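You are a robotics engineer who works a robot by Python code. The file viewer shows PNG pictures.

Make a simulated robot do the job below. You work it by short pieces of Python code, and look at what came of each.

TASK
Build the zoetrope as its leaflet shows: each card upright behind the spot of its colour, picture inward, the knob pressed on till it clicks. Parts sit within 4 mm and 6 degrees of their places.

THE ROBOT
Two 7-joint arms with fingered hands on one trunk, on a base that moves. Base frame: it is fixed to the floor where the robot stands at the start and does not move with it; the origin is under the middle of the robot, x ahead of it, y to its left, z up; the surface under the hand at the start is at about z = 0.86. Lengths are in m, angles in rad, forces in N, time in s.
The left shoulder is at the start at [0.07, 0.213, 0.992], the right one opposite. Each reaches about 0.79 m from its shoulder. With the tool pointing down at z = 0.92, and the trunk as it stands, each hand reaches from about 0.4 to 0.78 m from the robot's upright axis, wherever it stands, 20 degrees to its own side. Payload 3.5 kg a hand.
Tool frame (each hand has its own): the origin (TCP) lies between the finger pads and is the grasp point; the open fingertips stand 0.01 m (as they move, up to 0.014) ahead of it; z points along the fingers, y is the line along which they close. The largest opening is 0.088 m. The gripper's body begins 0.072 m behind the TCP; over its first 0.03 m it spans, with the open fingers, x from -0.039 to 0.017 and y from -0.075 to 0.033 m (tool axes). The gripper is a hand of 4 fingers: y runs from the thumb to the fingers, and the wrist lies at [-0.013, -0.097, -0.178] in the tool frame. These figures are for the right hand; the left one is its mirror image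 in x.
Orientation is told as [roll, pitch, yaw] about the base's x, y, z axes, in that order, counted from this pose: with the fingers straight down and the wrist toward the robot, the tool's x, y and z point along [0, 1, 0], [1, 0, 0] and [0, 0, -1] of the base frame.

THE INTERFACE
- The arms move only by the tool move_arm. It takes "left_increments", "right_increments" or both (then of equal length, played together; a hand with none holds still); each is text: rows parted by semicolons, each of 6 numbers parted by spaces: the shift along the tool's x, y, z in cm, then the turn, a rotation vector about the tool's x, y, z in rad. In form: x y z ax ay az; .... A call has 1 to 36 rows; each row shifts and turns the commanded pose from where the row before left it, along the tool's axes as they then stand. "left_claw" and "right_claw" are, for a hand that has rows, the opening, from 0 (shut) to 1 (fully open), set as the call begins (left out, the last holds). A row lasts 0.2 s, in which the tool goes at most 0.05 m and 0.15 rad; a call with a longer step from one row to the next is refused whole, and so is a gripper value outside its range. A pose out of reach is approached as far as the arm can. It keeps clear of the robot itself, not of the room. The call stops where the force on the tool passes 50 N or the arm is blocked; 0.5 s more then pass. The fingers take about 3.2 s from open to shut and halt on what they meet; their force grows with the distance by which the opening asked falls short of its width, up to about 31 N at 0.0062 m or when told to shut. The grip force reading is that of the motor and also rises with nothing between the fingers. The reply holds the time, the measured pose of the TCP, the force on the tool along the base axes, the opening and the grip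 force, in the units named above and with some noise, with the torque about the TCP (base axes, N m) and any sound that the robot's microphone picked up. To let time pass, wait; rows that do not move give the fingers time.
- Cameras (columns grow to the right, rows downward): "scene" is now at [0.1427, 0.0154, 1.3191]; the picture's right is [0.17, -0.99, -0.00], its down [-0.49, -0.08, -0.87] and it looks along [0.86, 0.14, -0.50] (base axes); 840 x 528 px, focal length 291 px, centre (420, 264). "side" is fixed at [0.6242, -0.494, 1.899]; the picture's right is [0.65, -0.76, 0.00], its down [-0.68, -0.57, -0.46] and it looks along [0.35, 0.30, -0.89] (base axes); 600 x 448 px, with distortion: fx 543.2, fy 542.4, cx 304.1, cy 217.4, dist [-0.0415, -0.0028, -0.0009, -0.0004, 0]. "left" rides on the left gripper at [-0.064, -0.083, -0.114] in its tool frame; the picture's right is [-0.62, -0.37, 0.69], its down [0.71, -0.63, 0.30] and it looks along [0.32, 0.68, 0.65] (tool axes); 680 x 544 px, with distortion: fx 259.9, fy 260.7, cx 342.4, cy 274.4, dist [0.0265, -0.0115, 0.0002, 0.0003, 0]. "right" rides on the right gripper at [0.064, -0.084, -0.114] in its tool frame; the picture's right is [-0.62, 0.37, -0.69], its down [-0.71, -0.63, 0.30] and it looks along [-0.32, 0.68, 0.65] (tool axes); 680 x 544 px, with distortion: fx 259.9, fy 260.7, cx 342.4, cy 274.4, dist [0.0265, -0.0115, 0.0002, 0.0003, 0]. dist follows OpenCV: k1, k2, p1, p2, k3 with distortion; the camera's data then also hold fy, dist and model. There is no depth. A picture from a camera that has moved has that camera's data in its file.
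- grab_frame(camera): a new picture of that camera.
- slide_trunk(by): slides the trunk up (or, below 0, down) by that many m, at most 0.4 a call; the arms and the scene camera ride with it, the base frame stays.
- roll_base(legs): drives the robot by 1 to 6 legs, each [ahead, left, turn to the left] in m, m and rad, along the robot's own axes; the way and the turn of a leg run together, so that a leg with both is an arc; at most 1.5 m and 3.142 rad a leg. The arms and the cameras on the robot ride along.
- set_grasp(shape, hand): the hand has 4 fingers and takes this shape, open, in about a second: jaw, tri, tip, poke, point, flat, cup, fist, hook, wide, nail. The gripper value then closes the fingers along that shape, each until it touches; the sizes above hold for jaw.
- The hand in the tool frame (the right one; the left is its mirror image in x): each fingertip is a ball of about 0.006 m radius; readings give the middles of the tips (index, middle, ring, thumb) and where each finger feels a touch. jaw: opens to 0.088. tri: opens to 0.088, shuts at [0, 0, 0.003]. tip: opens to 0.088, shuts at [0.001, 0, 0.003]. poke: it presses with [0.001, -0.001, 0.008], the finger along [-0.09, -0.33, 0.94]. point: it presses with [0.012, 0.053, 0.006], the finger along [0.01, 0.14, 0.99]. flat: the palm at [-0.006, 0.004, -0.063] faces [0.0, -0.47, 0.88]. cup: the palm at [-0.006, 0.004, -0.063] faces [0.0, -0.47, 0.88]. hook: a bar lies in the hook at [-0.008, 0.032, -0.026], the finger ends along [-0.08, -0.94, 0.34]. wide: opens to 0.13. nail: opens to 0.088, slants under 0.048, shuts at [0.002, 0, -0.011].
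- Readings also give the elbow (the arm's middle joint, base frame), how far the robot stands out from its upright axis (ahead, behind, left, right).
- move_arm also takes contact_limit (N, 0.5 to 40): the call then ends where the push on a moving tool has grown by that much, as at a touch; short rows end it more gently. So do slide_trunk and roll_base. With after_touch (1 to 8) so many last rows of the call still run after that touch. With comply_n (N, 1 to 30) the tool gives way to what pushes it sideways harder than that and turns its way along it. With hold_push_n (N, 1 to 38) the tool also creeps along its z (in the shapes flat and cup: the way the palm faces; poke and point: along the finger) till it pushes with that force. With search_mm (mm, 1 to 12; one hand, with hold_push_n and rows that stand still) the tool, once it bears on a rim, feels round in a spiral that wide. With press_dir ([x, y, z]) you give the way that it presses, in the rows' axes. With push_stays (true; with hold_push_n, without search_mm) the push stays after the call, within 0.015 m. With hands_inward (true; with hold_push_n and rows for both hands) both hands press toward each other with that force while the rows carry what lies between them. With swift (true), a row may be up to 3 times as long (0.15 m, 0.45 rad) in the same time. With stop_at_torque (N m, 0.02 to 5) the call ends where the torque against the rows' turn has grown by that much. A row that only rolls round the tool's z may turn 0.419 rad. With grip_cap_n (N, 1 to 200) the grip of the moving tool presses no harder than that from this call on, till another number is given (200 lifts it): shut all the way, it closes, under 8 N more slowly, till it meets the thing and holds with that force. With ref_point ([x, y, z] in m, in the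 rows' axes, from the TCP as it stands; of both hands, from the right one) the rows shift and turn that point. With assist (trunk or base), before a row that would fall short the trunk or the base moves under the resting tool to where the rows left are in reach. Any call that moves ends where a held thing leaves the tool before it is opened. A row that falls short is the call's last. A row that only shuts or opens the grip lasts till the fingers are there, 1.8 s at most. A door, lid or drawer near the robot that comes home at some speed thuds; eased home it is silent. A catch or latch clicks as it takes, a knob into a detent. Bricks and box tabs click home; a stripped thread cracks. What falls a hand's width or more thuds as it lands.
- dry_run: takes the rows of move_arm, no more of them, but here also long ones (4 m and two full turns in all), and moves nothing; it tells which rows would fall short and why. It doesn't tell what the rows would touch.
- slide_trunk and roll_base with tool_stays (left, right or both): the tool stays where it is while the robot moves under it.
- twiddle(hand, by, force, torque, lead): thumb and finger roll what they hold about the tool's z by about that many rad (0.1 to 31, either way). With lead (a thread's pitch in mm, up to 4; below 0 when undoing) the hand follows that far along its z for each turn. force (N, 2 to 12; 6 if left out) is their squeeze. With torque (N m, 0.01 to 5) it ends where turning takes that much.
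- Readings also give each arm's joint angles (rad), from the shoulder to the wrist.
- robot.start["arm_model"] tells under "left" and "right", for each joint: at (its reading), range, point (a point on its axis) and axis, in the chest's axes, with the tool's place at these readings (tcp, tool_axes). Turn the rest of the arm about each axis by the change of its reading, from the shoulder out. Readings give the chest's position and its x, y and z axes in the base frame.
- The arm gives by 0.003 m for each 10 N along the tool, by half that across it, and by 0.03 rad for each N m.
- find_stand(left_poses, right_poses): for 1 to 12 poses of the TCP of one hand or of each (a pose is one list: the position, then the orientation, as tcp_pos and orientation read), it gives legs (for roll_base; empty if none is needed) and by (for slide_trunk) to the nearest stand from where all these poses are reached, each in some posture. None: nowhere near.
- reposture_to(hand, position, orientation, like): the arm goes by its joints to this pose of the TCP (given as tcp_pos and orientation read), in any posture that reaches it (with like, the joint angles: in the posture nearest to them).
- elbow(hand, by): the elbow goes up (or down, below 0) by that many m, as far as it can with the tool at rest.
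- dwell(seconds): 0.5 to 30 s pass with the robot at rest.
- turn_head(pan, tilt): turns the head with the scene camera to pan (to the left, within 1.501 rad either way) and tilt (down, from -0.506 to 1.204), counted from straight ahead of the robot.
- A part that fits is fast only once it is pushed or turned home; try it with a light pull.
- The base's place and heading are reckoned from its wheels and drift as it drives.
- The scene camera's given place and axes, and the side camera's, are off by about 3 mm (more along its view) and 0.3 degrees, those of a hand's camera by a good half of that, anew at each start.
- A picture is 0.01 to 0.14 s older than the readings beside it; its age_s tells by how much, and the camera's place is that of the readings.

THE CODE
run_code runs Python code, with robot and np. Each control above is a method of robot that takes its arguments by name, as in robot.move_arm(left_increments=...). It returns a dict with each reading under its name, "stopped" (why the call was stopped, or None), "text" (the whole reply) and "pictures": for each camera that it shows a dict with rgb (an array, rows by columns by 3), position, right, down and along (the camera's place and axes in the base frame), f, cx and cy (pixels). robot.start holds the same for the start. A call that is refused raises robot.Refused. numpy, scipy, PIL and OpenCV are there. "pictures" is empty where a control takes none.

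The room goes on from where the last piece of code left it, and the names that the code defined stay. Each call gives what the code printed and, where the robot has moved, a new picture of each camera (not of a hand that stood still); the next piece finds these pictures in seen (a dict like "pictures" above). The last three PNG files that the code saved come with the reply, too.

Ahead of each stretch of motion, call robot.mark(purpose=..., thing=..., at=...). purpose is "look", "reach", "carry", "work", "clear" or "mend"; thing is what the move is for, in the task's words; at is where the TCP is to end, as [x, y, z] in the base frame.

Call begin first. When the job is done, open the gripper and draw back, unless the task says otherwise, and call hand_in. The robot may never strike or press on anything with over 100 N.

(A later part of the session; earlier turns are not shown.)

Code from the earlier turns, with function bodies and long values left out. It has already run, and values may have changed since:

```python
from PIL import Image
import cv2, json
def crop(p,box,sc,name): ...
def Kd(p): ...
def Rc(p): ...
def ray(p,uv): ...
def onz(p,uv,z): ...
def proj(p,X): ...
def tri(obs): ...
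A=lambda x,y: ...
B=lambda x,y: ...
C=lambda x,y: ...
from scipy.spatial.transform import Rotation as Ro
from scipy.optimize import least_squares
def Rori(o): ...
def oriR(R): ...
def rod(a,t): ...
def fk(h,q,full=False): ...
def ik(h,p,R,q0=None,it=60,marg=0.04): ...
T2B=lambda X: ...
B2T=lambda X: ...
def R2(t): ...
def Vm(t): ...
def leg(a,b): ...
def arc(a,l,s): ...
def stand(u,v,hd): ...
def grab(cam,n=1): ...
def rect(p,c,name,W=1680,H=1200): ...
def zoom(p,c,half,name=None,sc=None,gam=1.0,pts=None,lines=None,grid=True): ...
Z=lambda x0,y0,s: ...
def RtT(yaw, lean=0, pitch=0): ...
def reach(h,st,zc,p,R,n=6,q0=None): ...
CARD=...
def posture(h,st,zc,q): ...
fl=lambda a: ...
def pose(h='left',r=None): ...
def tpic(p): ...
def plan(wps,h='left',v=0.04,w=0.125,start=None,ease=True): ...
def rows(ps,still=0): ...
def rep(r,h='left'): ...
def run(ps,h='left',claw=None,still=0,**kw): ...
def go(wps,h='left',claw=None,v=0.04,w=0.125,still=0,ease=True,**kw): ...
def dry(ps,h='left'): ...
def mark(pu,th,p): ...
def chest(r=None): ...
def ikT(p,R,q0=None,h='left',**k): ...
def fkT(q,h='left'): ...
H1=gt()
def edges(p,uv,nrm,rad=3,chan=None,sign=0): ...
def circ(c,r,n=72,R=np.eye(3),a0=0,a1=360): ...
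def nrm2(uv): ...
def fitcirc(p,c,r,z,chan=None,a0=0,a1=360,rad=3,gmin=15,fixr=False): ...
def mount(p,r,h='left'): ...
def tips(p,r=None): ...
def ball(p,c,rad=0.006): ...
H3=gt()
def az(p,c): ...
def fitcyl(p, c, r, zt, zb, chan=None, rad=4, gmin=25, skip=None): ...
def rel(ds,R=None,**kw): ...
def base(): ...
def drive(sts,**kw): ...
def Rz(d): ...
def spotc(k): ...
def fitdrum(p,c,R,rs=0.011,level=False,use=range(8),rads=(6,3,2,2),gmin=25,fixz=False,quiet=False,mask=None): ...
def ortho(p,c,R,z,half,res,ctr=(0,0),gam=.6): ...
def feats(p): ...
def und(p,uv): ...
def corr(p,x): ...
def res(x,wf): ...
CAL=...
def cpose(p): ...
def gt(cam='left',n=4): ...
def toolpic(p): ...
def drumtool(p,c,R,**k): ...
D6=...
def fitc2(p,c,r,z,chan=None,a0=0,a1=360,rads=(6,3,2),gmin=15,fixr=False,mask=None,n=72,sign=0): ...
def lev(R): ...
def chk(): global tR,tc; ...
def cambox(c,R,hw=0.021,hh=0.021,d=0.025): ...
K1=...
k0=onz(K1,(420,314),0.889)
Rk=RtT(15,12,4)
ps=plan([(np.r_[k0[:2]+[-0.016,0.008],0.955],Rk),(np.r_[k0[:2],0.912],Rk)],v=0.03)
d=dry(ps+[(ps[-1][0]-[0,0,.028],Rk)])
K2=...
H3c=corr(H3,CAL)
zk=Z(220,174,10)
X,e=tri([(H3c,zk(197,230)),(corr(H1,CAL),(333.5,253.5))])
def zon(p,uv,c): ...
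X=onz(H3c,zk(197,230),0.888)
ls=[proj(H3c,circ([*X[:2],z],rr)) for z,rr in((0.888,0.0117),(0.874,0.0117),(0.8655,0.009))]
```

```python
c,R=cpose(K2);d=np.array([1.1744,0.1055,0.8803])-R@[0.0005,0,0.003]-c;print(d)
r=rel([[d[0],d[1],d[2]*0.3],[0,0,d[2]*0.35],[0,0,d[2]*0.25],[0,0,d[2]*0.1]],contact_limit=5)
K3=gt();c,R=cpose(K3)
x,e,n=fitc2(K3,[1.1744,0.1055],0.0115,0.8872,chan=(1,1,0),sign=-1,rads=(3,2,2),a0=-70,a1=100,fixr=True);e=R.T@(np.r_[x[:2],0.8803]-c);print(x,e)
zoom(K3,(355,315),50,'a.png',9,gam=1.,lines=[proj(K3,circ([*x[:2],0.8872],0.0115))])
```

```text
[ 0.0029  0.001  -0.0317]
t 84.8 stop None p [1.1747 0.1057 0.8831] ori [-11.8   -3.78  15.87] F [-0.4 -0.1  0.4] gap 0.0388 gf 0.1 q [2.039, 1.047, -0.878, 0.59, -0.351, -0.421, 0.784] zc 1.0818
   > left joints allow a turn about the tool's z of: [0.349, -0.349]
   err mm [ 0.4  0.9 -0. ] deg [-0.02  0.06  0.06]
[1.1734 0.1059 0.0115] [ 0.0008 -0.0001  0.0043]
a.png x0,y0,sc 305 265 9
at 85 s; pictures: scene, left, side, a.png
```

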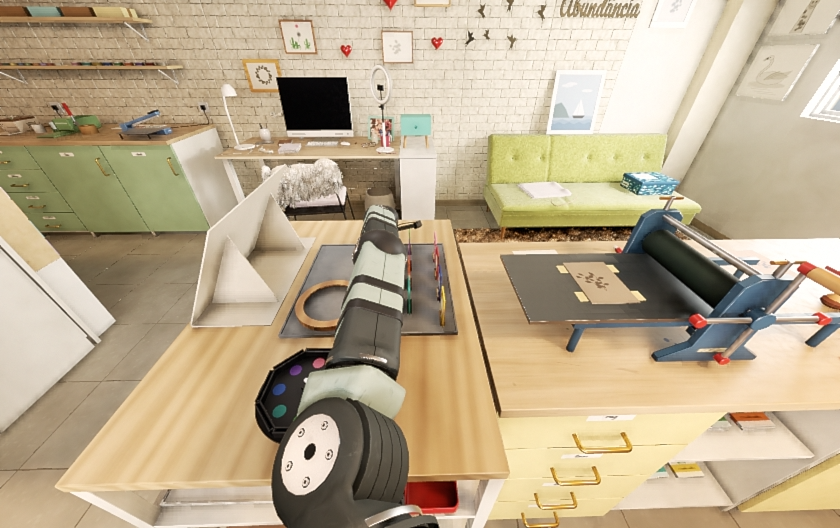

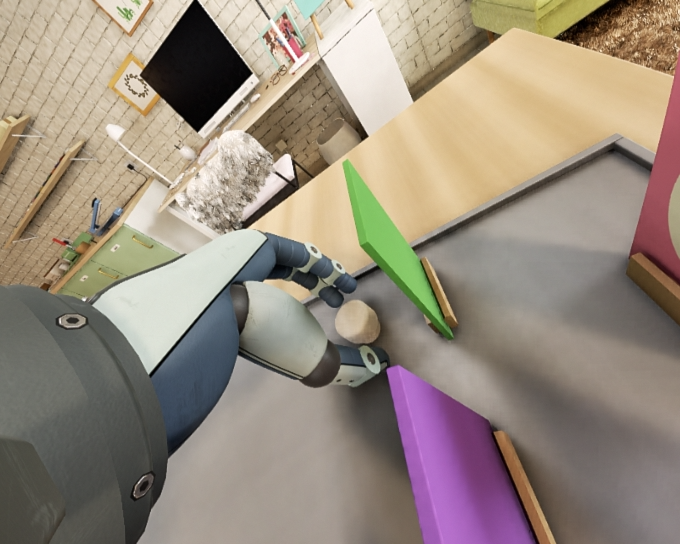

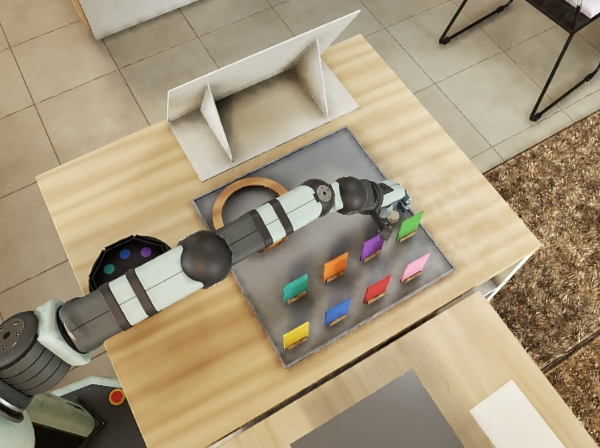

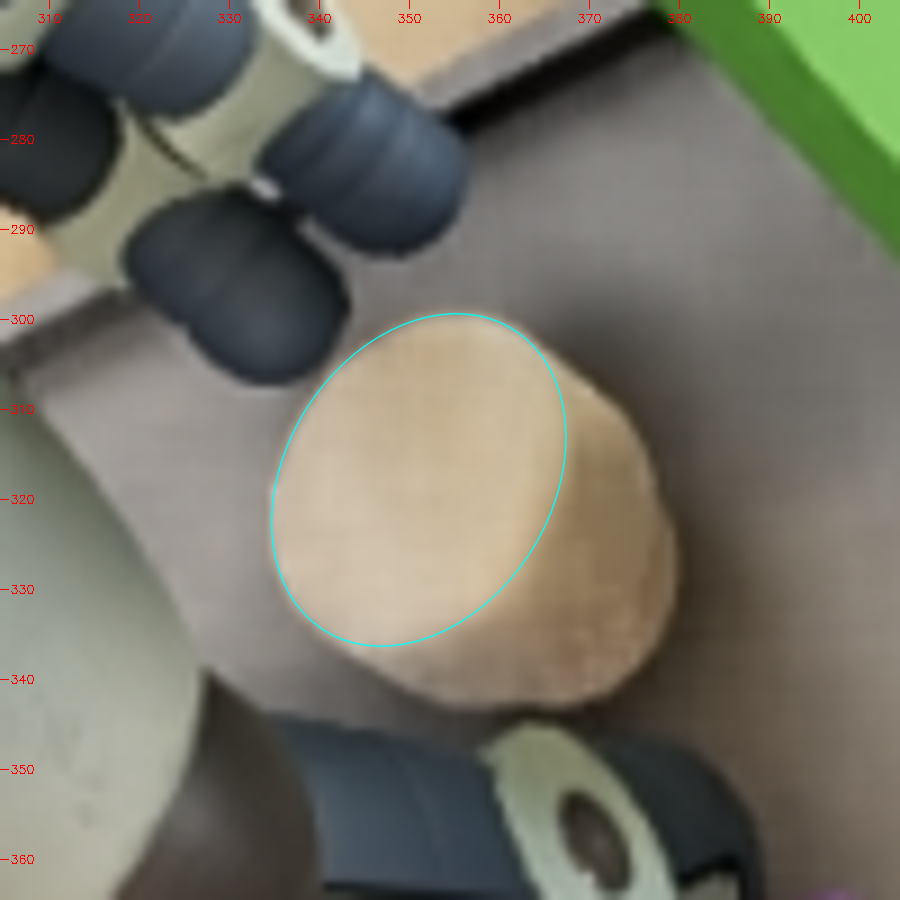

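```python
r=rel([[0,0,-0.0005]],claw=0,still=6,grip_cap_n=15);print(r['left_fingertips'])
K4=gt();c,R=cpose(K3);kt=R.T@(np.r_[x[:2],0.8872]-c);kR=R.T.copy()
def knoblines(kt,kR):
    T=toolpic(K3);return [proj(T,circ(kt+kR@[0,0,-z],rr,R=kR)) for z,rr in((0,.0115),(.012,.0115),(.021,.009))]
zoom(K4,(355,315),45,'a.png',10,gam=1.,lines=knoblines(kt,kR))
```

```text
t 87.4 stop None p [1.1748 0.1058 0.8826] ori [-11.8   -3.9   15.93] F [ 0.3 -0.4  0.3] gap 0.0138 gf 15.2 q [2.035, 1.049, -0.873, 0.586, -0.349, -0.422, 0.784] zc 1.0818
   > left_mean force: [-0.02, -0.19, 0.15]
   > left_touch: [[-0.0053, 0.0088, 0.0029], [0.0048, 0.0111, 0.0046], -, [0.0017, -0.012, 0.0032]]
   > right_mean force: [-0.14, 0.06, -0.05]
   > left joints allow a turn about the tool's z of: [0.349, -0.349]
   err mm [0.2 0.2 0. ] deg [ 0.03 -0.11  0.06]
[[-0.0074, 0.0117, 0.0033], [0.0071, 0.014, 0.0042], [0.0219, -0.0047, -0.0549], [-0.0001, -0.016, 0.0026]]
a.png x0,y0,sc 310 270 10
at 87 s; pictures: scene, left, side, a.png
```

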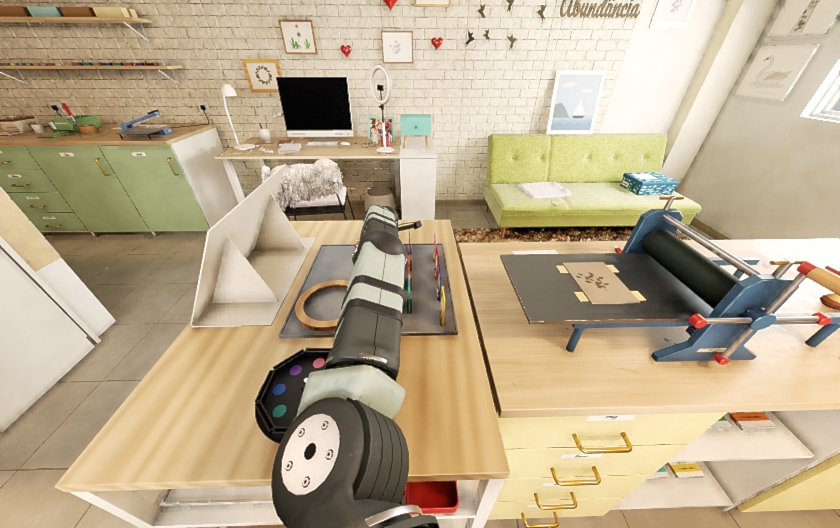

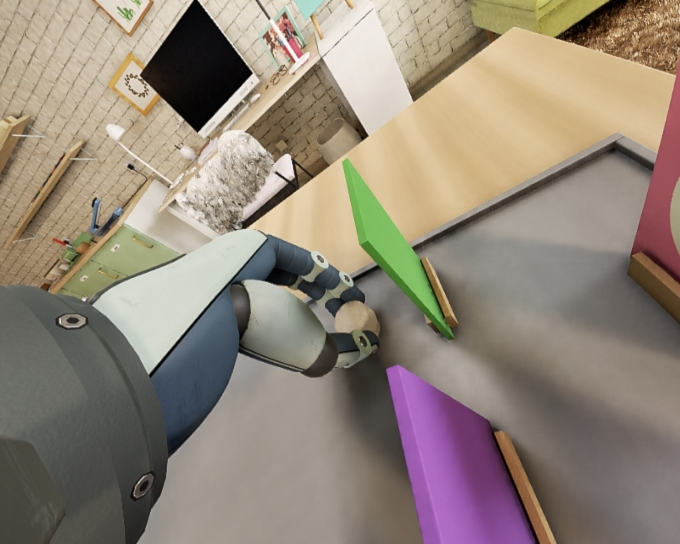

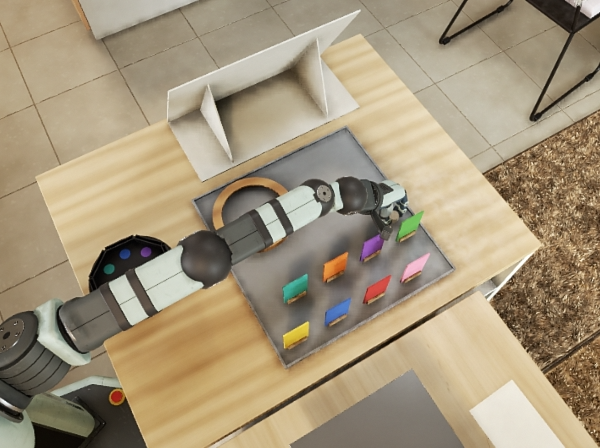

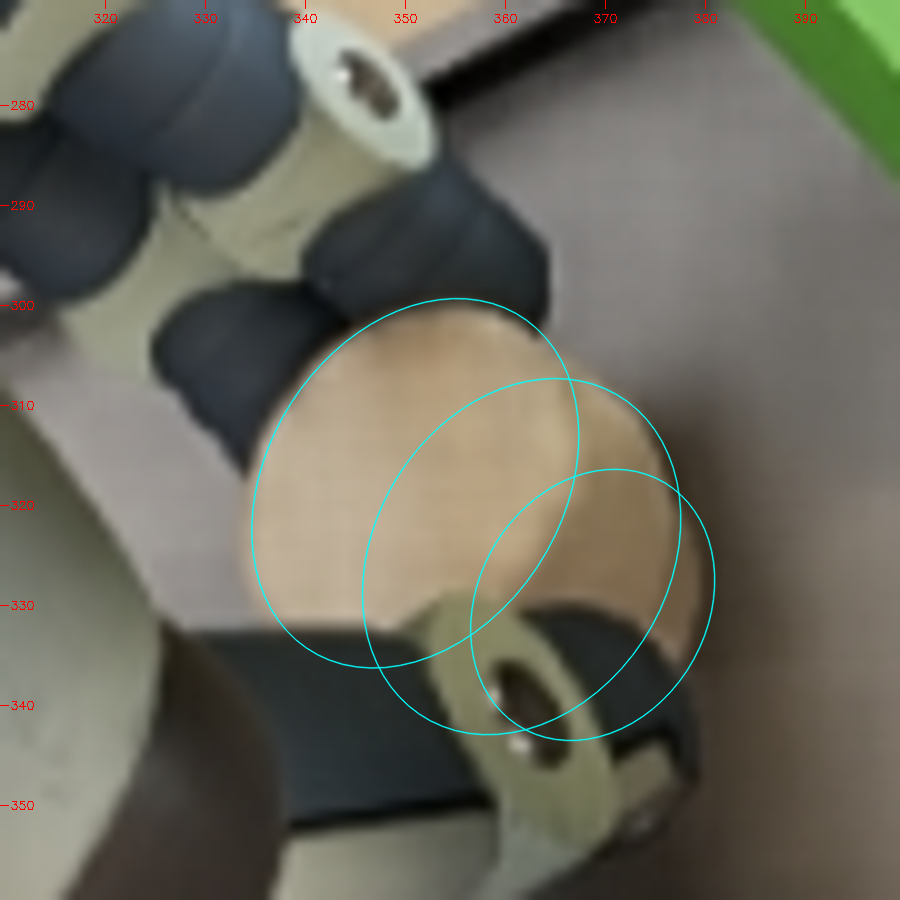

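```python
Ks=gt('scene',4);Kr=gt('right',4)
print('corner',onz(Ks,(508.5,475.5),0.86),onz(Ks,(57,487),0.86),'cab',onz(Ks,(501,411),0.86),onz(Ks,(830,407),0.86))
print('drawer h',tri([(Ks,(631,449)),(Kr,(43,201))]),tri([(Ks,(600,481)),(Kr,(47,243))]))
print('cab r',onz(Kr,(5,152),0.86),onz(Kr,(380,162),0.86))
print('low handle',[ (lambda o,v:o+v*(-0.405-o[1])/v[1])(*ray(Kr,uv)) for uv in [(43,201),(47,243),(50,271),(52,291)]])
CARDo={n:np.array([c[0]-0.010,c[1]-0.011]) for n,c in CARD.items()}
qn=np.array([1.7,1.05,-0.7,0.3,0,-1.1,1.5])
for st in [(0.325,-0.29,-56),(0.338,-0.32,-54)]:
    print(st,np.hypot(st[0]-.538,st[1]+.094))
    for n in ('purple','green','pink'):
        for lean in range(0,60,3):
            q,e=reach('left',st,1.11,[*CARDo[n],0.945],RtT(90,lean),1,qn)
            if e<1e-3 and q[3]>0.33:break
        print(n,lean,q.round(2))
    for y in (45,90,135):
        for lean in (0,30):
            q,e=reach('left',st,1.11,np.r_[0.652,0.236,1.03]-0.0745*Rz(y)[:,0],RtT(y,lean),1,np.array([2.5,.4,-1.9,2.1,-.5,0,.6]));print(y,lean,q.round(2),round(e,4))
    q,e=reach('left',st,1.082,[0.652,0.236,.97],RtT(85,12,4),1,np.array([2.5,.4,-1.9,2.1,-.5,0,.6]));print('knob',q.round(2),e)
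```

```text
corner [ 0.539  -0.0847  0.86  ] [0.5522 0.6142 0.86  ] cab [ 0.6412 -0.1002  0.86  ] [ 0.6234 -0.7217  0.86  ]
drawer h (array([ 0.6332, -0.4138,  0.696 ]), [array([-0.2, -1.5]), array([0.2, 1.7])]) (array([ 0.6334, -0.4136,  0.5063]), [array([-0.1, -0.8]), array([0.1, 0.8])])
cab r [ 0.6211 -0.3804  0.86  ] [ 0.6145 -1.3885  0.86  ]
low handle [array([ 0.6011, -0.405 ,  0.7645]), array([ 0.6021, -0.405 ,  0.5902]), array([ 0.6015, -0.405 ,  0.4136]), array([ 0.6019, -0.405 ,  0.227 ])]
(0.325, -0.29, -56) 0.2894563870430224
purple 0 [ 2.2   1.   -1.2   0.75  0.02 -1.01  1.26]
green 24 [ 2.01  1.16 -0.81  0.43  0.24 -0.8   1.31]
pink 3 [ 1.99  0.96 -0.97  0.54  0.08 -1.16  1.37]
45 0 [ 2.93  0.42 -2.53  2.22 -0.49 -0.09 -0.31] 0.0874
45 30 [ 2.93  0.37 -2.53  2.23 -0.59 -0.16 -0.03] 0.1593
90 0 [ 2.84  0.53 -2.51  2.17 -0.49 -0.15  0.45] 0.0
90 30 [ 2.93  0.41 -2.53  2.35 -0.53  0.15  0.61] 0.0506
135 0 [ 2.69  0.71 -2.21  1.78 -0.24 -0.74  1.39] 0.0
135 30 [ 2.64  0.57 -2.17  2.18 -0.21 -0.09  1.61] 0.0
knob [ 2.93  0.75 -2.53  2.08 -0.52  0.17  0.59] 0.04141470528220015
(0.338, -0.32, -54) 0.3017880050631569
purple 0 [ 2.22  1.   -1.24  0.77 -0.04 -0.97  1.28]
green 24 [ 2.09  1.15 -0.86  0.49  0.23 -0.75  1.28]
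pink 0 [ 1.96  0.99 -0.97  0.47  0.02 -1.21  1.36]
45 0 [ 2.93  0.48 -2.53  2.16 -0.52 -0.08 -0.29] 0.0954
45 30 [ 2.93  0.44 -2.53  2.18 -0.62 -0.13 -0.02] 0.1673
90 0 [ 2.92  0.54 -2.53  2.1  -0.47 -0.16  0.42] 0.0
90 30 [ 2.93  0.47 -2.53  2.29 -0.56  0.16  0.63] 0.0578
135 0 [ 2.74  0.75 -2.24  1.72 -0.25 -0.74  1.36] 0.0
135 30 [ 2.69  0.61 -2.21  2.12 -0.22 -0.08  1.57] 0.0
knob [ 2.93  0.8  -2.53  2.02 -0.52  0.18  0.62] 0.048389426755246386
at 87 s; pictures: none, as the robot has not moved
```

```python
qi=np.array([2.5,.4,-1.9,2.1,-.5,0,.6])
for st in [(0.315,-0.28,-45),(0.315,-0.28,-35),(0.315,-0.28,-25),(0.315,-0.28,-15)]:
  for zc in (1.082,1.14):
    out=[]
    for n in ('purple','green','pink'):
        for lean in range(0,60,3):
            q,e=reach('left',st,zc,[*CARDo[n],0.945],RtT(90,lean),1,qn)
            if e<1e-3 and q[3]>0.33:break
        out.append((n,lean))
    for n in ('yellow','teal'):
        for z in (0.945,1.07):
            q,e=reach('left',st,zc,[*CARDo[n],z],RtT(90),1,np.array([2.5,.5,-1.3,1.9,0,-.3,1.2]));out.append(round(e,3))
    print(st,zc,out)
    for lean in (0,25):
        ok=[]
        for y in range(15,200,15):
            es=[reach('left',st,zc,np.r_[0.652,0.236,z]-0.0745*Rz(y)[:,0],RtT(y,lean),1,qi)[1] for z in (1.0,1.04)]
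            if max(es)<1e-3:ok.append(y)
        print('   lean',lean,ok)
    print('   knob',[y for y in range(30,160,15) if reach('left',st,zc,[0.652,0.236,.97],RtT(y,12,4),1,qi)[1]<1e-3])
```

```text
(0.315, -0.28, -45) 1.082 [('purple', 0), ('green', 30), ('pink', 9), np.float64(0.0), np.float64(0.0), np.float64(0.0), np.float64(0.0)]
   lean 0 [60, 75, 90, 105, 120, 135, 150, 165, 180, 195]
   lean 25 [90, 105, 120, 135, 150, 165, 180, 195]
   knob [75, 90, 105, 120, 135, 150]
(0.315, -0.28, -45) 1.14 [('purple', 0), ('green', 30), ('pink', 9), np.float64(0.0), np.float64(0.0), np.float64(0.0), np.float64(0.0)]
   lean 0 [75, 90, 105, 120, 135, 150, 165, 180, 195]
   lean 25 [90, 105, 120, 135, 150, 165, 180, 195]
   knob [75, 90, 105, 120, 135, 150]
(0.315, -0.28, -35) 1.082 [('purple', 3), ('green', 33), ('pink', 15), np.float64(0.0), np.float64(0.0), np.float64(0.0), np.float64(0.0)]
   lean 0 [45, 60, 75, 90, 105, 120, 135, 150, 165, 180, 195]
   lean 25 [75, 120, 135, 150, 165, 180, 195]
   knob [45, 60, 75, 90, 105, 120, 135, 150]
(0.315, -0.28, -35) 1.14 [('purple', 3), ('green', 36), ('pink', 15), np.float64(0.0), np.float64(0.0), np.float64(0.0), np.float64(0.0)]
   lean 0 [45, 60, 90, 105, 120, 135, 150, 165, 180, 195]
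   lean 25 [120, 135, 150, 165, 180, 195]
   knob [45, 60, 75, 90, 105, 120, 135, 150]
(0.315, -0.28, -25) 1.082 [('purple', 9), ('green', 45), ('pink', 24), np.float64(0.0), np.float64(0.0), np.float64(0.0), np.float64(0.0)]
   lean 0 [15, 30, 45, 60, 75, 90, 105, 120, 135, 150, 165, 180, 195]
   lean 25 [60, 120, 135, 150, 165, 180, 195]
   knob [30, 45, 60, 75, 90, 105, 120, 135, 150]
(0.315, -0.28, -25) 1.14 [('purple', 9), ('green', 45), ('pink', 24), np.float64(0.0), np.float64(0.0), np.float64(0.0), np.float64(0.0)]
   lean 0 [15, 30, 45, 90, 105, 120, 135, 150, 165, 180, 195]
   lean 25 [60, 120, 135, 150, 165, 180, 195]
   knob [30, 45, 60, 75, 90, 105, 120, 135, 150]
(0.315, -0.28, -15) 1.082 [('purple', 18), ('green', 57), ('pink', 36), np.float64(0.0), np.float64(0.0), np.float64(0.0), np.float64(0.0)]
   lean 0 [15, 30, 45, 75, 90, 105, 120, 135, 150, 165, 180, 195]
   lean 25 [45, 120, 135, 150, 165, 180, 195]
   knob [30, 45, 60, 75, 90, 105, 120, 135, 150]
(0.315, -0.28, -15) 1.14 [('purple', 18), ('green', 57), ('pink', 36), np.float64(0.0), np.float64(0.0), np.float64(0.0), np.float64(0.0)]
   lean 0 [15, 30, 90, 105, 120, 135, 150, 165, 180, 195]
   lean 25 [30, 45, 120, 135, 150, 165, 180, 195]
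   knob [30, 45, 60, 75, 90, 105, 120, 135, 150]
at 87 s; pictures: none, as the robot has not moved
```

```python
mark('carry','knob',[0.652,0.236,0.97])
p,R=pose()
ps=plan([(p+[-0.004,0.002,0.03],R),([1.11,0.135,0.98],RtT(18,12,4)),([0.86,0.19,1.02],RtT(42,12,4))],v=0.04);d=dry(ps)
print(reach('left',(0.285,-0.25,-37),1.082,[0.86,0.19,1.02],RtT(42,12,4),1,qi))
if 'every row' in d['text']:
    r=run(ps)
    K5=gt();zoom(K5,(355,315),45,'a.png',10,gam=1.,lines=knoblines(kt,kR))
    if r['stopped'] is None and r['left_finger_gap']>0.01:
        r=drive([(0.25,-0.13,-48),(0.283,-0.25,-37)],tool_stays='left')
        K6=gt();zoom(K6,(355,315),45,'b.png',10,gam=1.,lines=knoblines(kt,kR))
```

```text
12 rows: every row is in reach
left fingertips at the last pose, as now bent (base frame): [[0.888, -0.115, 1.019], [0.884, -0.102, 1.015], [0.853, -0.086, 1.068], [0.859, -0.119, 1.016]]
(array([ 2.6555,  0.417 , -1.7209,  1.7892, -0.7773, -0.078 ,  0.3838]), np.float64(0.00016232860625356354))
t 90.9 stop None p [0.8593 0.1898 1.0212] ori [-12.26  -3.95  42.74] F [-0.1  0.4 -0.5] gap 0.0137 gf 14.8 q [2.587, -0.026, -1.651, 2.325, -0.387, -0.068, 0.756] zc 1.0816
   > left_touch: [[-0.0057, 0.0099, 0.0021], [0.0053, 0.0116, 0.004], -, [0.0014, -0.0123, 0.0021]]
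   > left joints allow a turn about the tool's z of: [1.745, -2.269]
   err mm [-0.7 -0.2  1.2] deg [-0.14 -0.19 -0.11]
a.png x0,y0,sc 310 270 10
t 98.9 stop None p [0.8562 0.1916 1.0195] ori [-12.26  -3.78  42.91] F [-0.2  0.2 -0.1] gap 0.0131 gf 15.2 q [2.812, 0.408, -1.655, 1.798, -0.616, -0.134, 0.295] zc 1.082
   > left_touch: [[-0.0071, 0.0088, 0.0034], [0.0054, 0.0098, 0.0032], -, [0.0, -0.0121, 0.0033]]
base [  0.278   -0.2515 -37.1277]
b.png x0,y0,sc 310 270 10
at 99 s; pictures: scene, right, left, side, a.png, b.png
```

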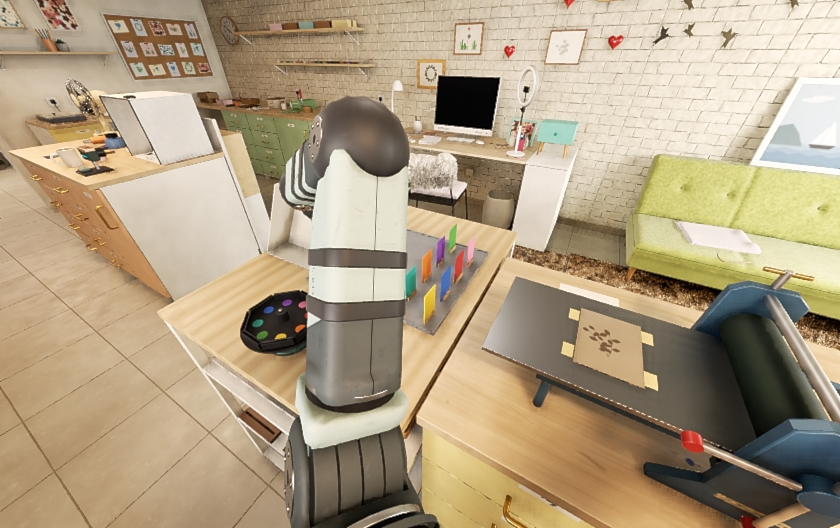

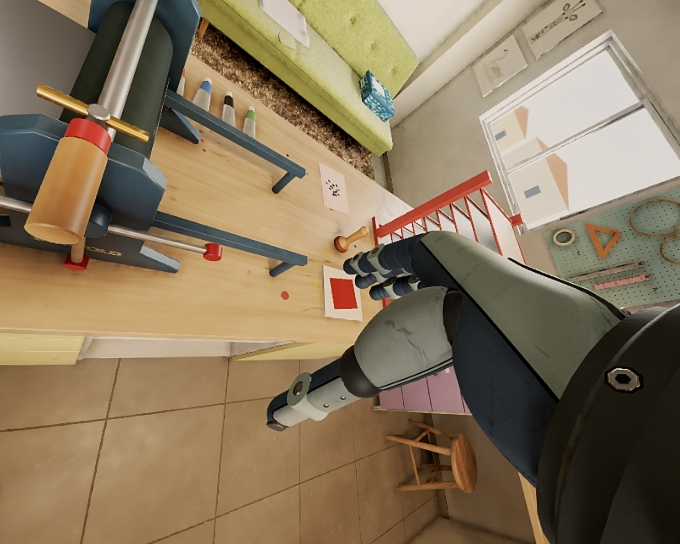

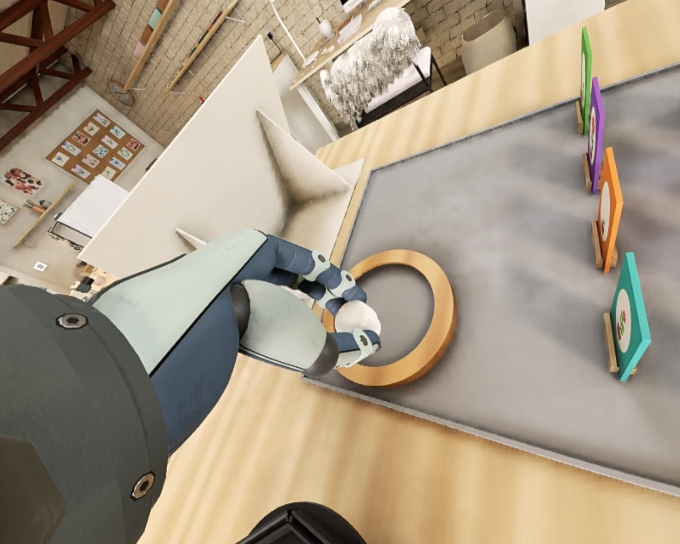

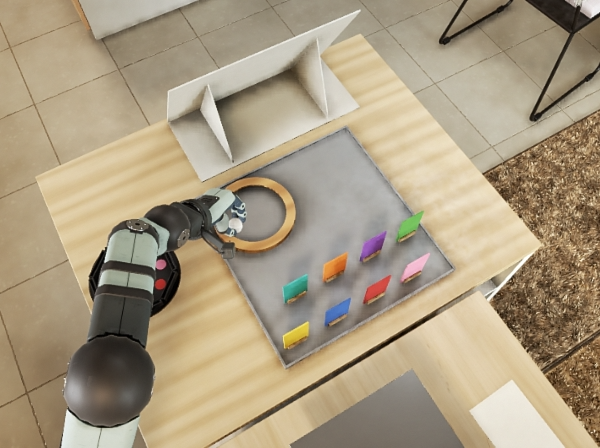

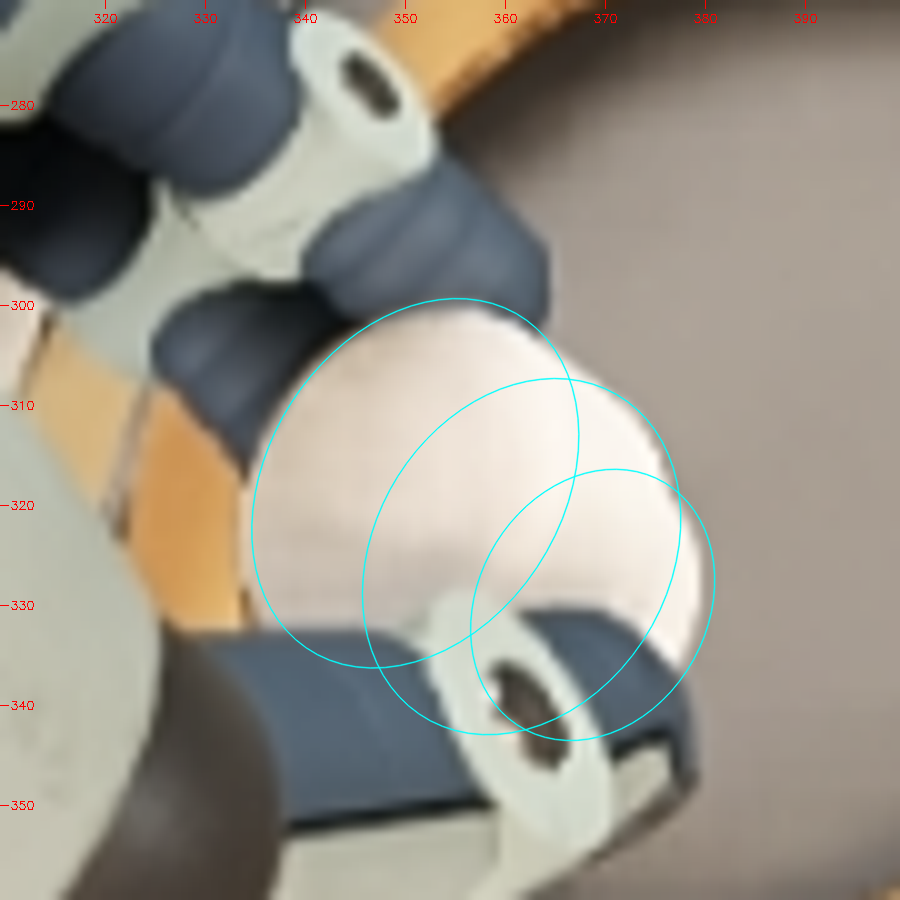

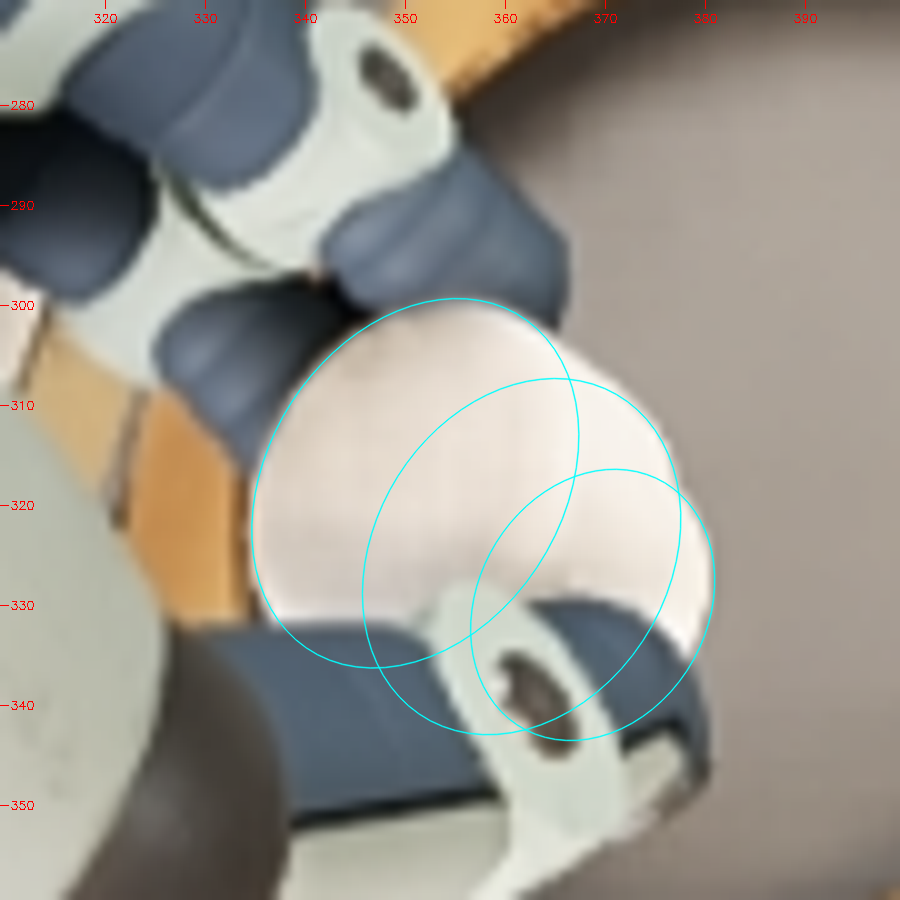

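```python
Rn=RtT(75,12,4)
ps=plan([([0.657,0.236,1.005],Rn)],v=0.04);d=dry(ps+[(ps[-1][0]-[0.005,0,.045],Rn)])
if 'every row' in d['text']:
    r=run(ps,still=1)
    K7=gt();dcn,dRn=fitdrum(K7,[0.652,0.238,0.923],Rz(-137.5),rads=(10,6,3,2,2))
    zoom(K7,(375,325),55,'a.png',9,gam=.8,lines=knoblines(kt,kR)+[proj(K7,circ(dcn+dRn@[0,0,z],rr,R=dRn)) for z,rr in((.0233,.012),(.0295,.003))])
```

```text
8 rows: every row is in reach
left fingertips at the last pose, as now bent (base frame): [[0.708, 0.006, 0.959], [0.696, 0.016, 0.956], [0.663, 0.013, 1.009], [0.686, -0.013, 0.956]]
t 100.8 stop None p [0.6584 0.2372 1.003 ] ori [-12.09  -4.07  75.92] F [-0.4 -0.5  0.3] gap 0.0131 gf 14.7 q [2.695, 0.354, -2.121, 2.246, -0.705, 0.056, 0.374] zc 1.0813
   > left_touch: [[-0.0071, 0.0092, 0.003], [0.005, 0.0096, 0.0046], -, [0.0002, -0.0128, 0.0027]]
   > left joints allow a turn about the tool's z of: [0.873, -2.094]
   err mm [ 1.4  1.2 -2. ] deg [ 0.14 -0.1   0.08]
drum [0.6496 0.2408 0.9234] [   0.11   -0.11 -137.61] rs 0.01055 res 0.055 [40, 40, 40, 40, 40, 0, 16, 40]
a.png x0,y0,sc 320 270 9
at 101 s; pictures: scene, left, side, a.png
```

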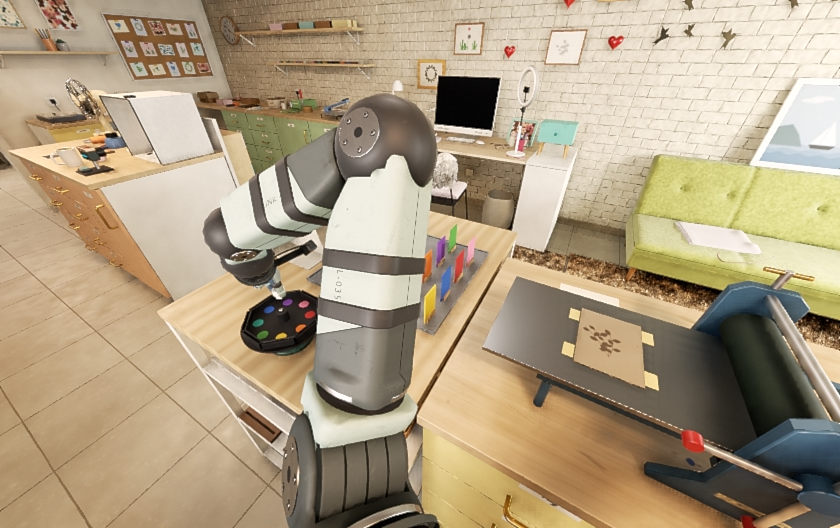

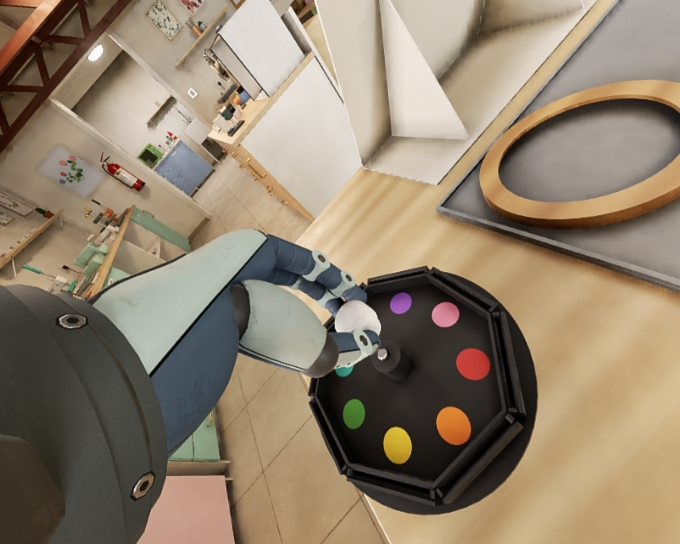

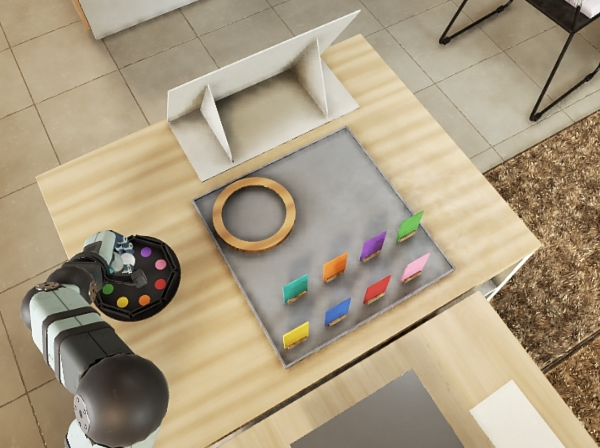

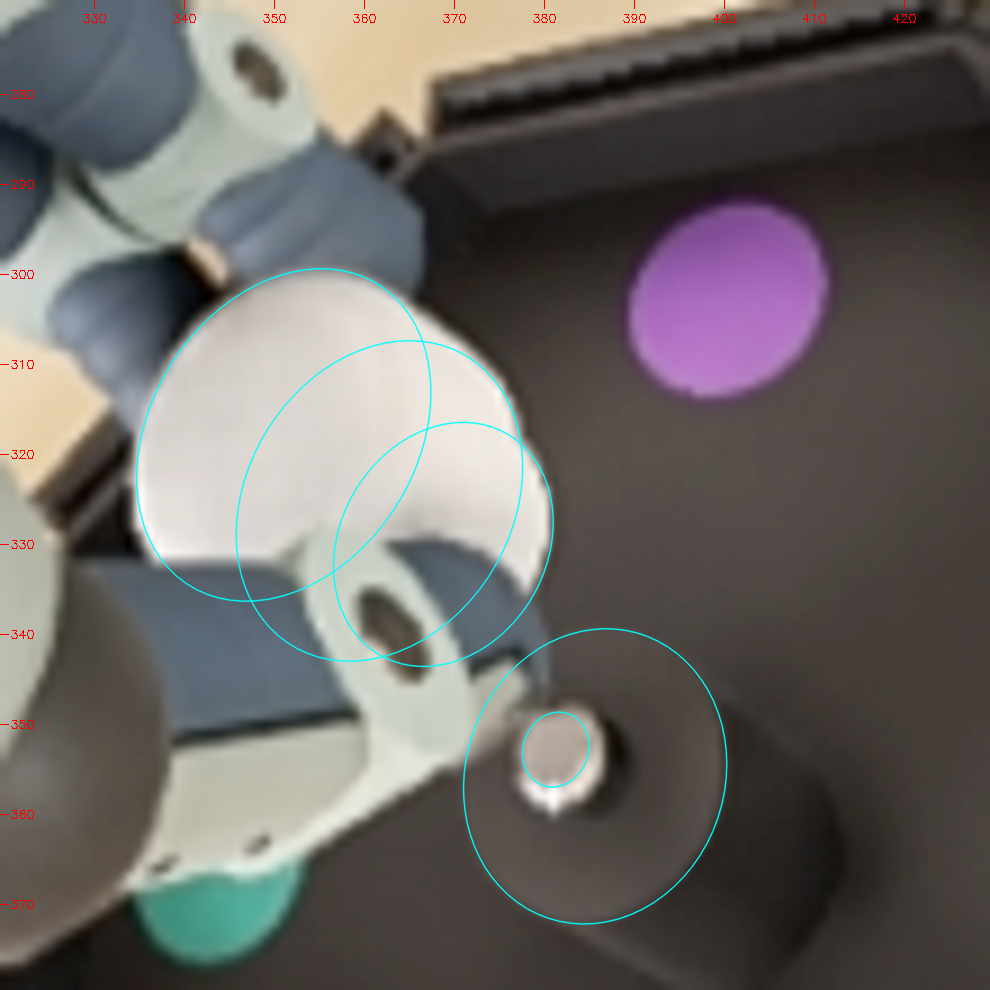

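```python
kb=kt+kR@[0,0,-0.021]+[-0.0007,0,0]
c,R=cpose(K7);d=dcn+[0,0,0.032]-(c+R@kb);print(d)
r=rel([d*[.5,.5,.3],d*[.4,.4,.35],d*[.1,.1,.25],d*[0,0,.1]],still=1)
def kchk(n='a.png'):
    global dcn,dRn
    K=gt();dcn,dRn=fitdrum(K,dcn,dRn);c,R=cpose(K);print('knob bottom - drum',(c+R@kb-dcn)*1e3)
    i1=zoom(K,(365,320),40,None,7,gam=.7,lines=knoblines(kt,kR)+[proj(K,circ(dcn+dRn@[0,0,z],rr,R=dRn)) for z,rr in((.0233,.012),)])
    h=(c+R@kb-dcn)[2];ims=[i1]
    for cam,c0,use in(('side',[0.6597,0.2407,0.923],[0,1,2,3,4]),('scene',None,[0,1,2,3,6,7])):
        s=gt(cam,8)
        if c0 is None:c0=onz(s,(282,319.5),0.923)
        cs,Rs_=fitdrum(s,c0,dRn,level=True,fixz=True,use=use,rads=(2,1.5,1.5))
        ims.append(zoom(s,proj(s,cs+[0,0,.035])[0],20,None,14,gam=.7,lines=[proj(s,circ(cs+[0,0,z],rr)) for z,rr in((h+.021,.0115),(h+.009,.0115),(h,.0085))]))
    Image.fromarray(np.hstack(ims)).save(n);return K
K8=kchk()
```

```text
[-0.0092  0.0023 -0.0296]
t 101.9 stop None p [0.6464 0.2396 0.9744] ori [-12.03  -4.13  75.92] F [-0.2  0.6 -0.2] gap 0.013 gf 14.9 q [2.733, 0.424, -2.115, 2.285, -0.702, 0.154, 0.311] zc 1.0813
   > left_touch: [[-0.0071, 0.009, 0.0031], [0.0052, 0.0097, 0.0045], -, [-0.0001, -0.0117, 0.0035]]
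   > left joints allow a turn about the tool's z of: [0.698, -2.094]
   err mm [-2.7  0.1  1. ] deg [0.07 0.04 0.  ]
drum [0.6494 0.2406 0.9232] [  -0.01   -0.06 -137.67] rs 0.01054 res 0.061 [40, 40, 40, 40, 40, 0, 0, 40]
knob bottom - drum [-1.3817 -0.6879 33.5333]
drum [0.6598 0.2407 0.923 ] [  -0.01   -0.06 -136.42] rs 0.01062 res 0.079 [40, 40, 40, 40, 40]
drum [0.6551 0.2503 0.923 ] [  -0.01   -0.06 -137.5 ] rs 0.01088 res 0.141 [40, 40, 19, 34, 40, 40]
at 102 s; pictures: scene, left, side, a.png
```

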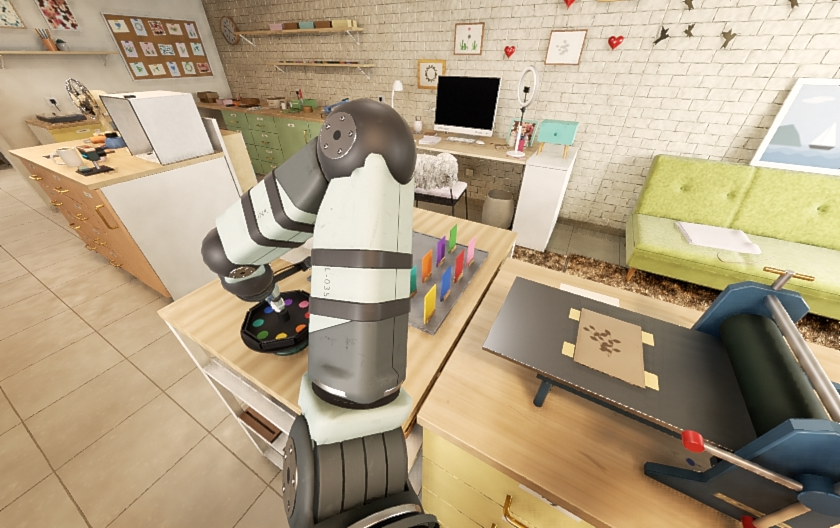

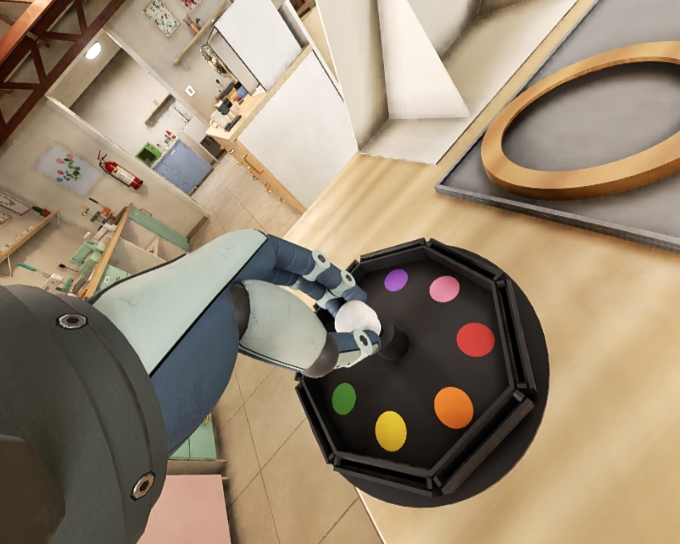

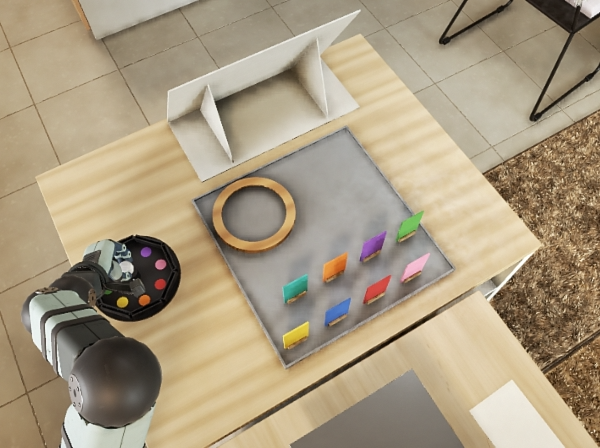

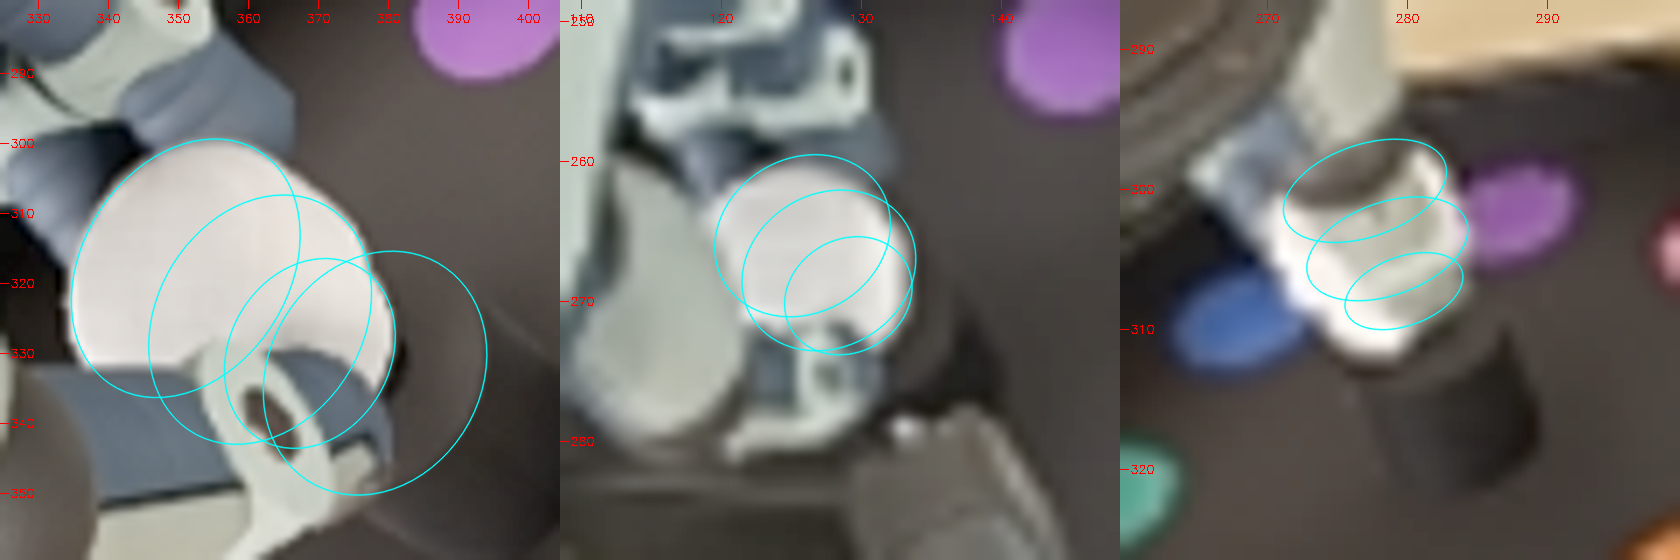

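```python
def knobsil(p,top,R,sh):
    rc,hc,rs_,ht=sh
    cap=np.vstack([circ(top+R@[0,0,-z],rr,60,R) for z,rr in((0,rc-.0007),(.001,rc),(hc-.001,rc),(hc,rc-.0007))]);stem=np.vstack([circ(top+R@[0,0,-z],rs_,60,R) for z in(hc,ht)])
    return [cv2.convexHull(proj(p,X).astype(np.float32))[:,0].astype(float) for X in(cap,stem)]
def sdist(hulls,E):
    out=[]
    for Hh in hulls:
        a=Hh;b=np.roll(Hh,-1,0);t=b-a;n=np.c_[t[:,1],-t[:,0]]/np.linalg.norm(t,axis=1)[:,None]
        if ((a-a.mean(0))*n).sum()<0:n=-n
        out.append(((E[:,None]-a[None])*n[None]).sum(2).max(1))
    return np.min(out,0)
def radial(p,ctr,secs,hulls,rad=2):
    a=np.radians(np.concatenate([np.arange(x,y,5) for x,y in secs]));n=np.c_[np.cos(a),np.sin(a)];uv=np.tile(ctr,(len(a),1)).astype(float)
    for i in range(30):uv-=n*sdist(hulls,uv)[:,None]
    return edges(p,uv,n,rad,chan=(1,1,0),sign=-1)[0]
sK=gt('side',12);cK=gt('scene',12)
csK,_=fitdrum(sK,[0.6597,0.2407,0.9232],dRn,level=True,fixz=True,use=[0,1,2,3,4],rads=(2,1.5,1.5))
ccK,_=fitdrum(cK,[0.6551,0.2503,0.9232],dRn,level=True,use=[0,1,2,3,6,7],rads=(2,1.5,1.5))
sh0=np.array([0.0115,0.012,0.0085,0.021])
c,R=cpose(K8);top0=c+R@kt-dcn;Rk0=R@kR
t3=np.array([1.1734,0.1059,0.8872]);tH=np.r_[onz(H3c,zk(192,226),0.8872)]
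E3=radial(K3,[357,321],[(110,380)],knobsil(K3,t3,np.eye(3),sh0))
E8=radial(K8,[357,321],[(160,380)],knobsil(K8,dcn+top0,Rk0,sh0))
Es=radial(sK,[126,267],[(240,390)],knobsil(sK,csK+top0,Rk0,sh0))
Ec=radial(cK,[277.5,304.5],[(85,185),(305,345)],knobsil(cK,ccK+top0,Rk0,sh0))
def res(x):
    sh=sh0+x[:4];top=top0+x[4:7];Rr=Ro.from_rotvec([x[7]*50,x[8]*50,0]).as_matrix()@Rk0
    return np.r_[sdist(knobsil(K3,t3+x[9:12],np.eye(3),sh),E3),sdist(knobsil(K8,dcn+top,Rr,sh),E8)-.2,sdist(knobsil(sK,csK+top,Rr,sh),Es)-.2,sdist(knobsil(cK,ccK+top,Rr,sh),Ec)-.3,x[:4]/.001,x[11]/.0005,x[6]/.0007,x[7:9]/.001]
s=least_squares(res,np.zeros(12),diff_step=None,jac=lambda x:np.array([(res(x+e*5e-5)-res(x-e*5e-5))/1e-4 for e in np.eye(12)]).T,loss='soft_l1',f_scale=.3,x_scale=1e-3)
x_=s.x;sh=sh0+x_[:4];top=top0+x_[4:7];Rr=Ro.from_rotvec([x_[7]*50,x_[8]*50,0]).as_matrix()@Rk0
print(sh,'top',top*1e3,'bottom',(top+Rr@[0,0,-sh[3]])*1e3,np.degrees(Rr[:2,2]),np.median(abs(s.fun)))
Image.fromarray(np.hstack([zoom(p,E.mean(0),h_,None,560//(2*h_),gam=.8,pts=E,lines=knobsil(p,cc+top,Rr,sh)) for p,E,cc,h_ in((K8,E8,dcn,40),(sK,Es,csK,14),(cK,Ec,ccK,14))])).save('a.png')
```

```text
drum [0.6598 0.2406 0.9232] [  -0.01   -0.06 -136.42] rs 0.01062 res 0.08 [40, 40, 40, 40, 40]
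drum [0.6536 0.2474 0.9258] [  -0.01   -0.06 -137.52] rs 0.01094 res 0.108 [40, 40, 19, 33, 40, 40]
[0.012  0.0126 0.0089 0.0212] top [-2.7182 -0.7592 54.5078] bottom [-2.0927 -0.0924 33.3695] [-1.6937 -1.8059] 0.15151360533563107
at 102 s; pictures: a.png
```

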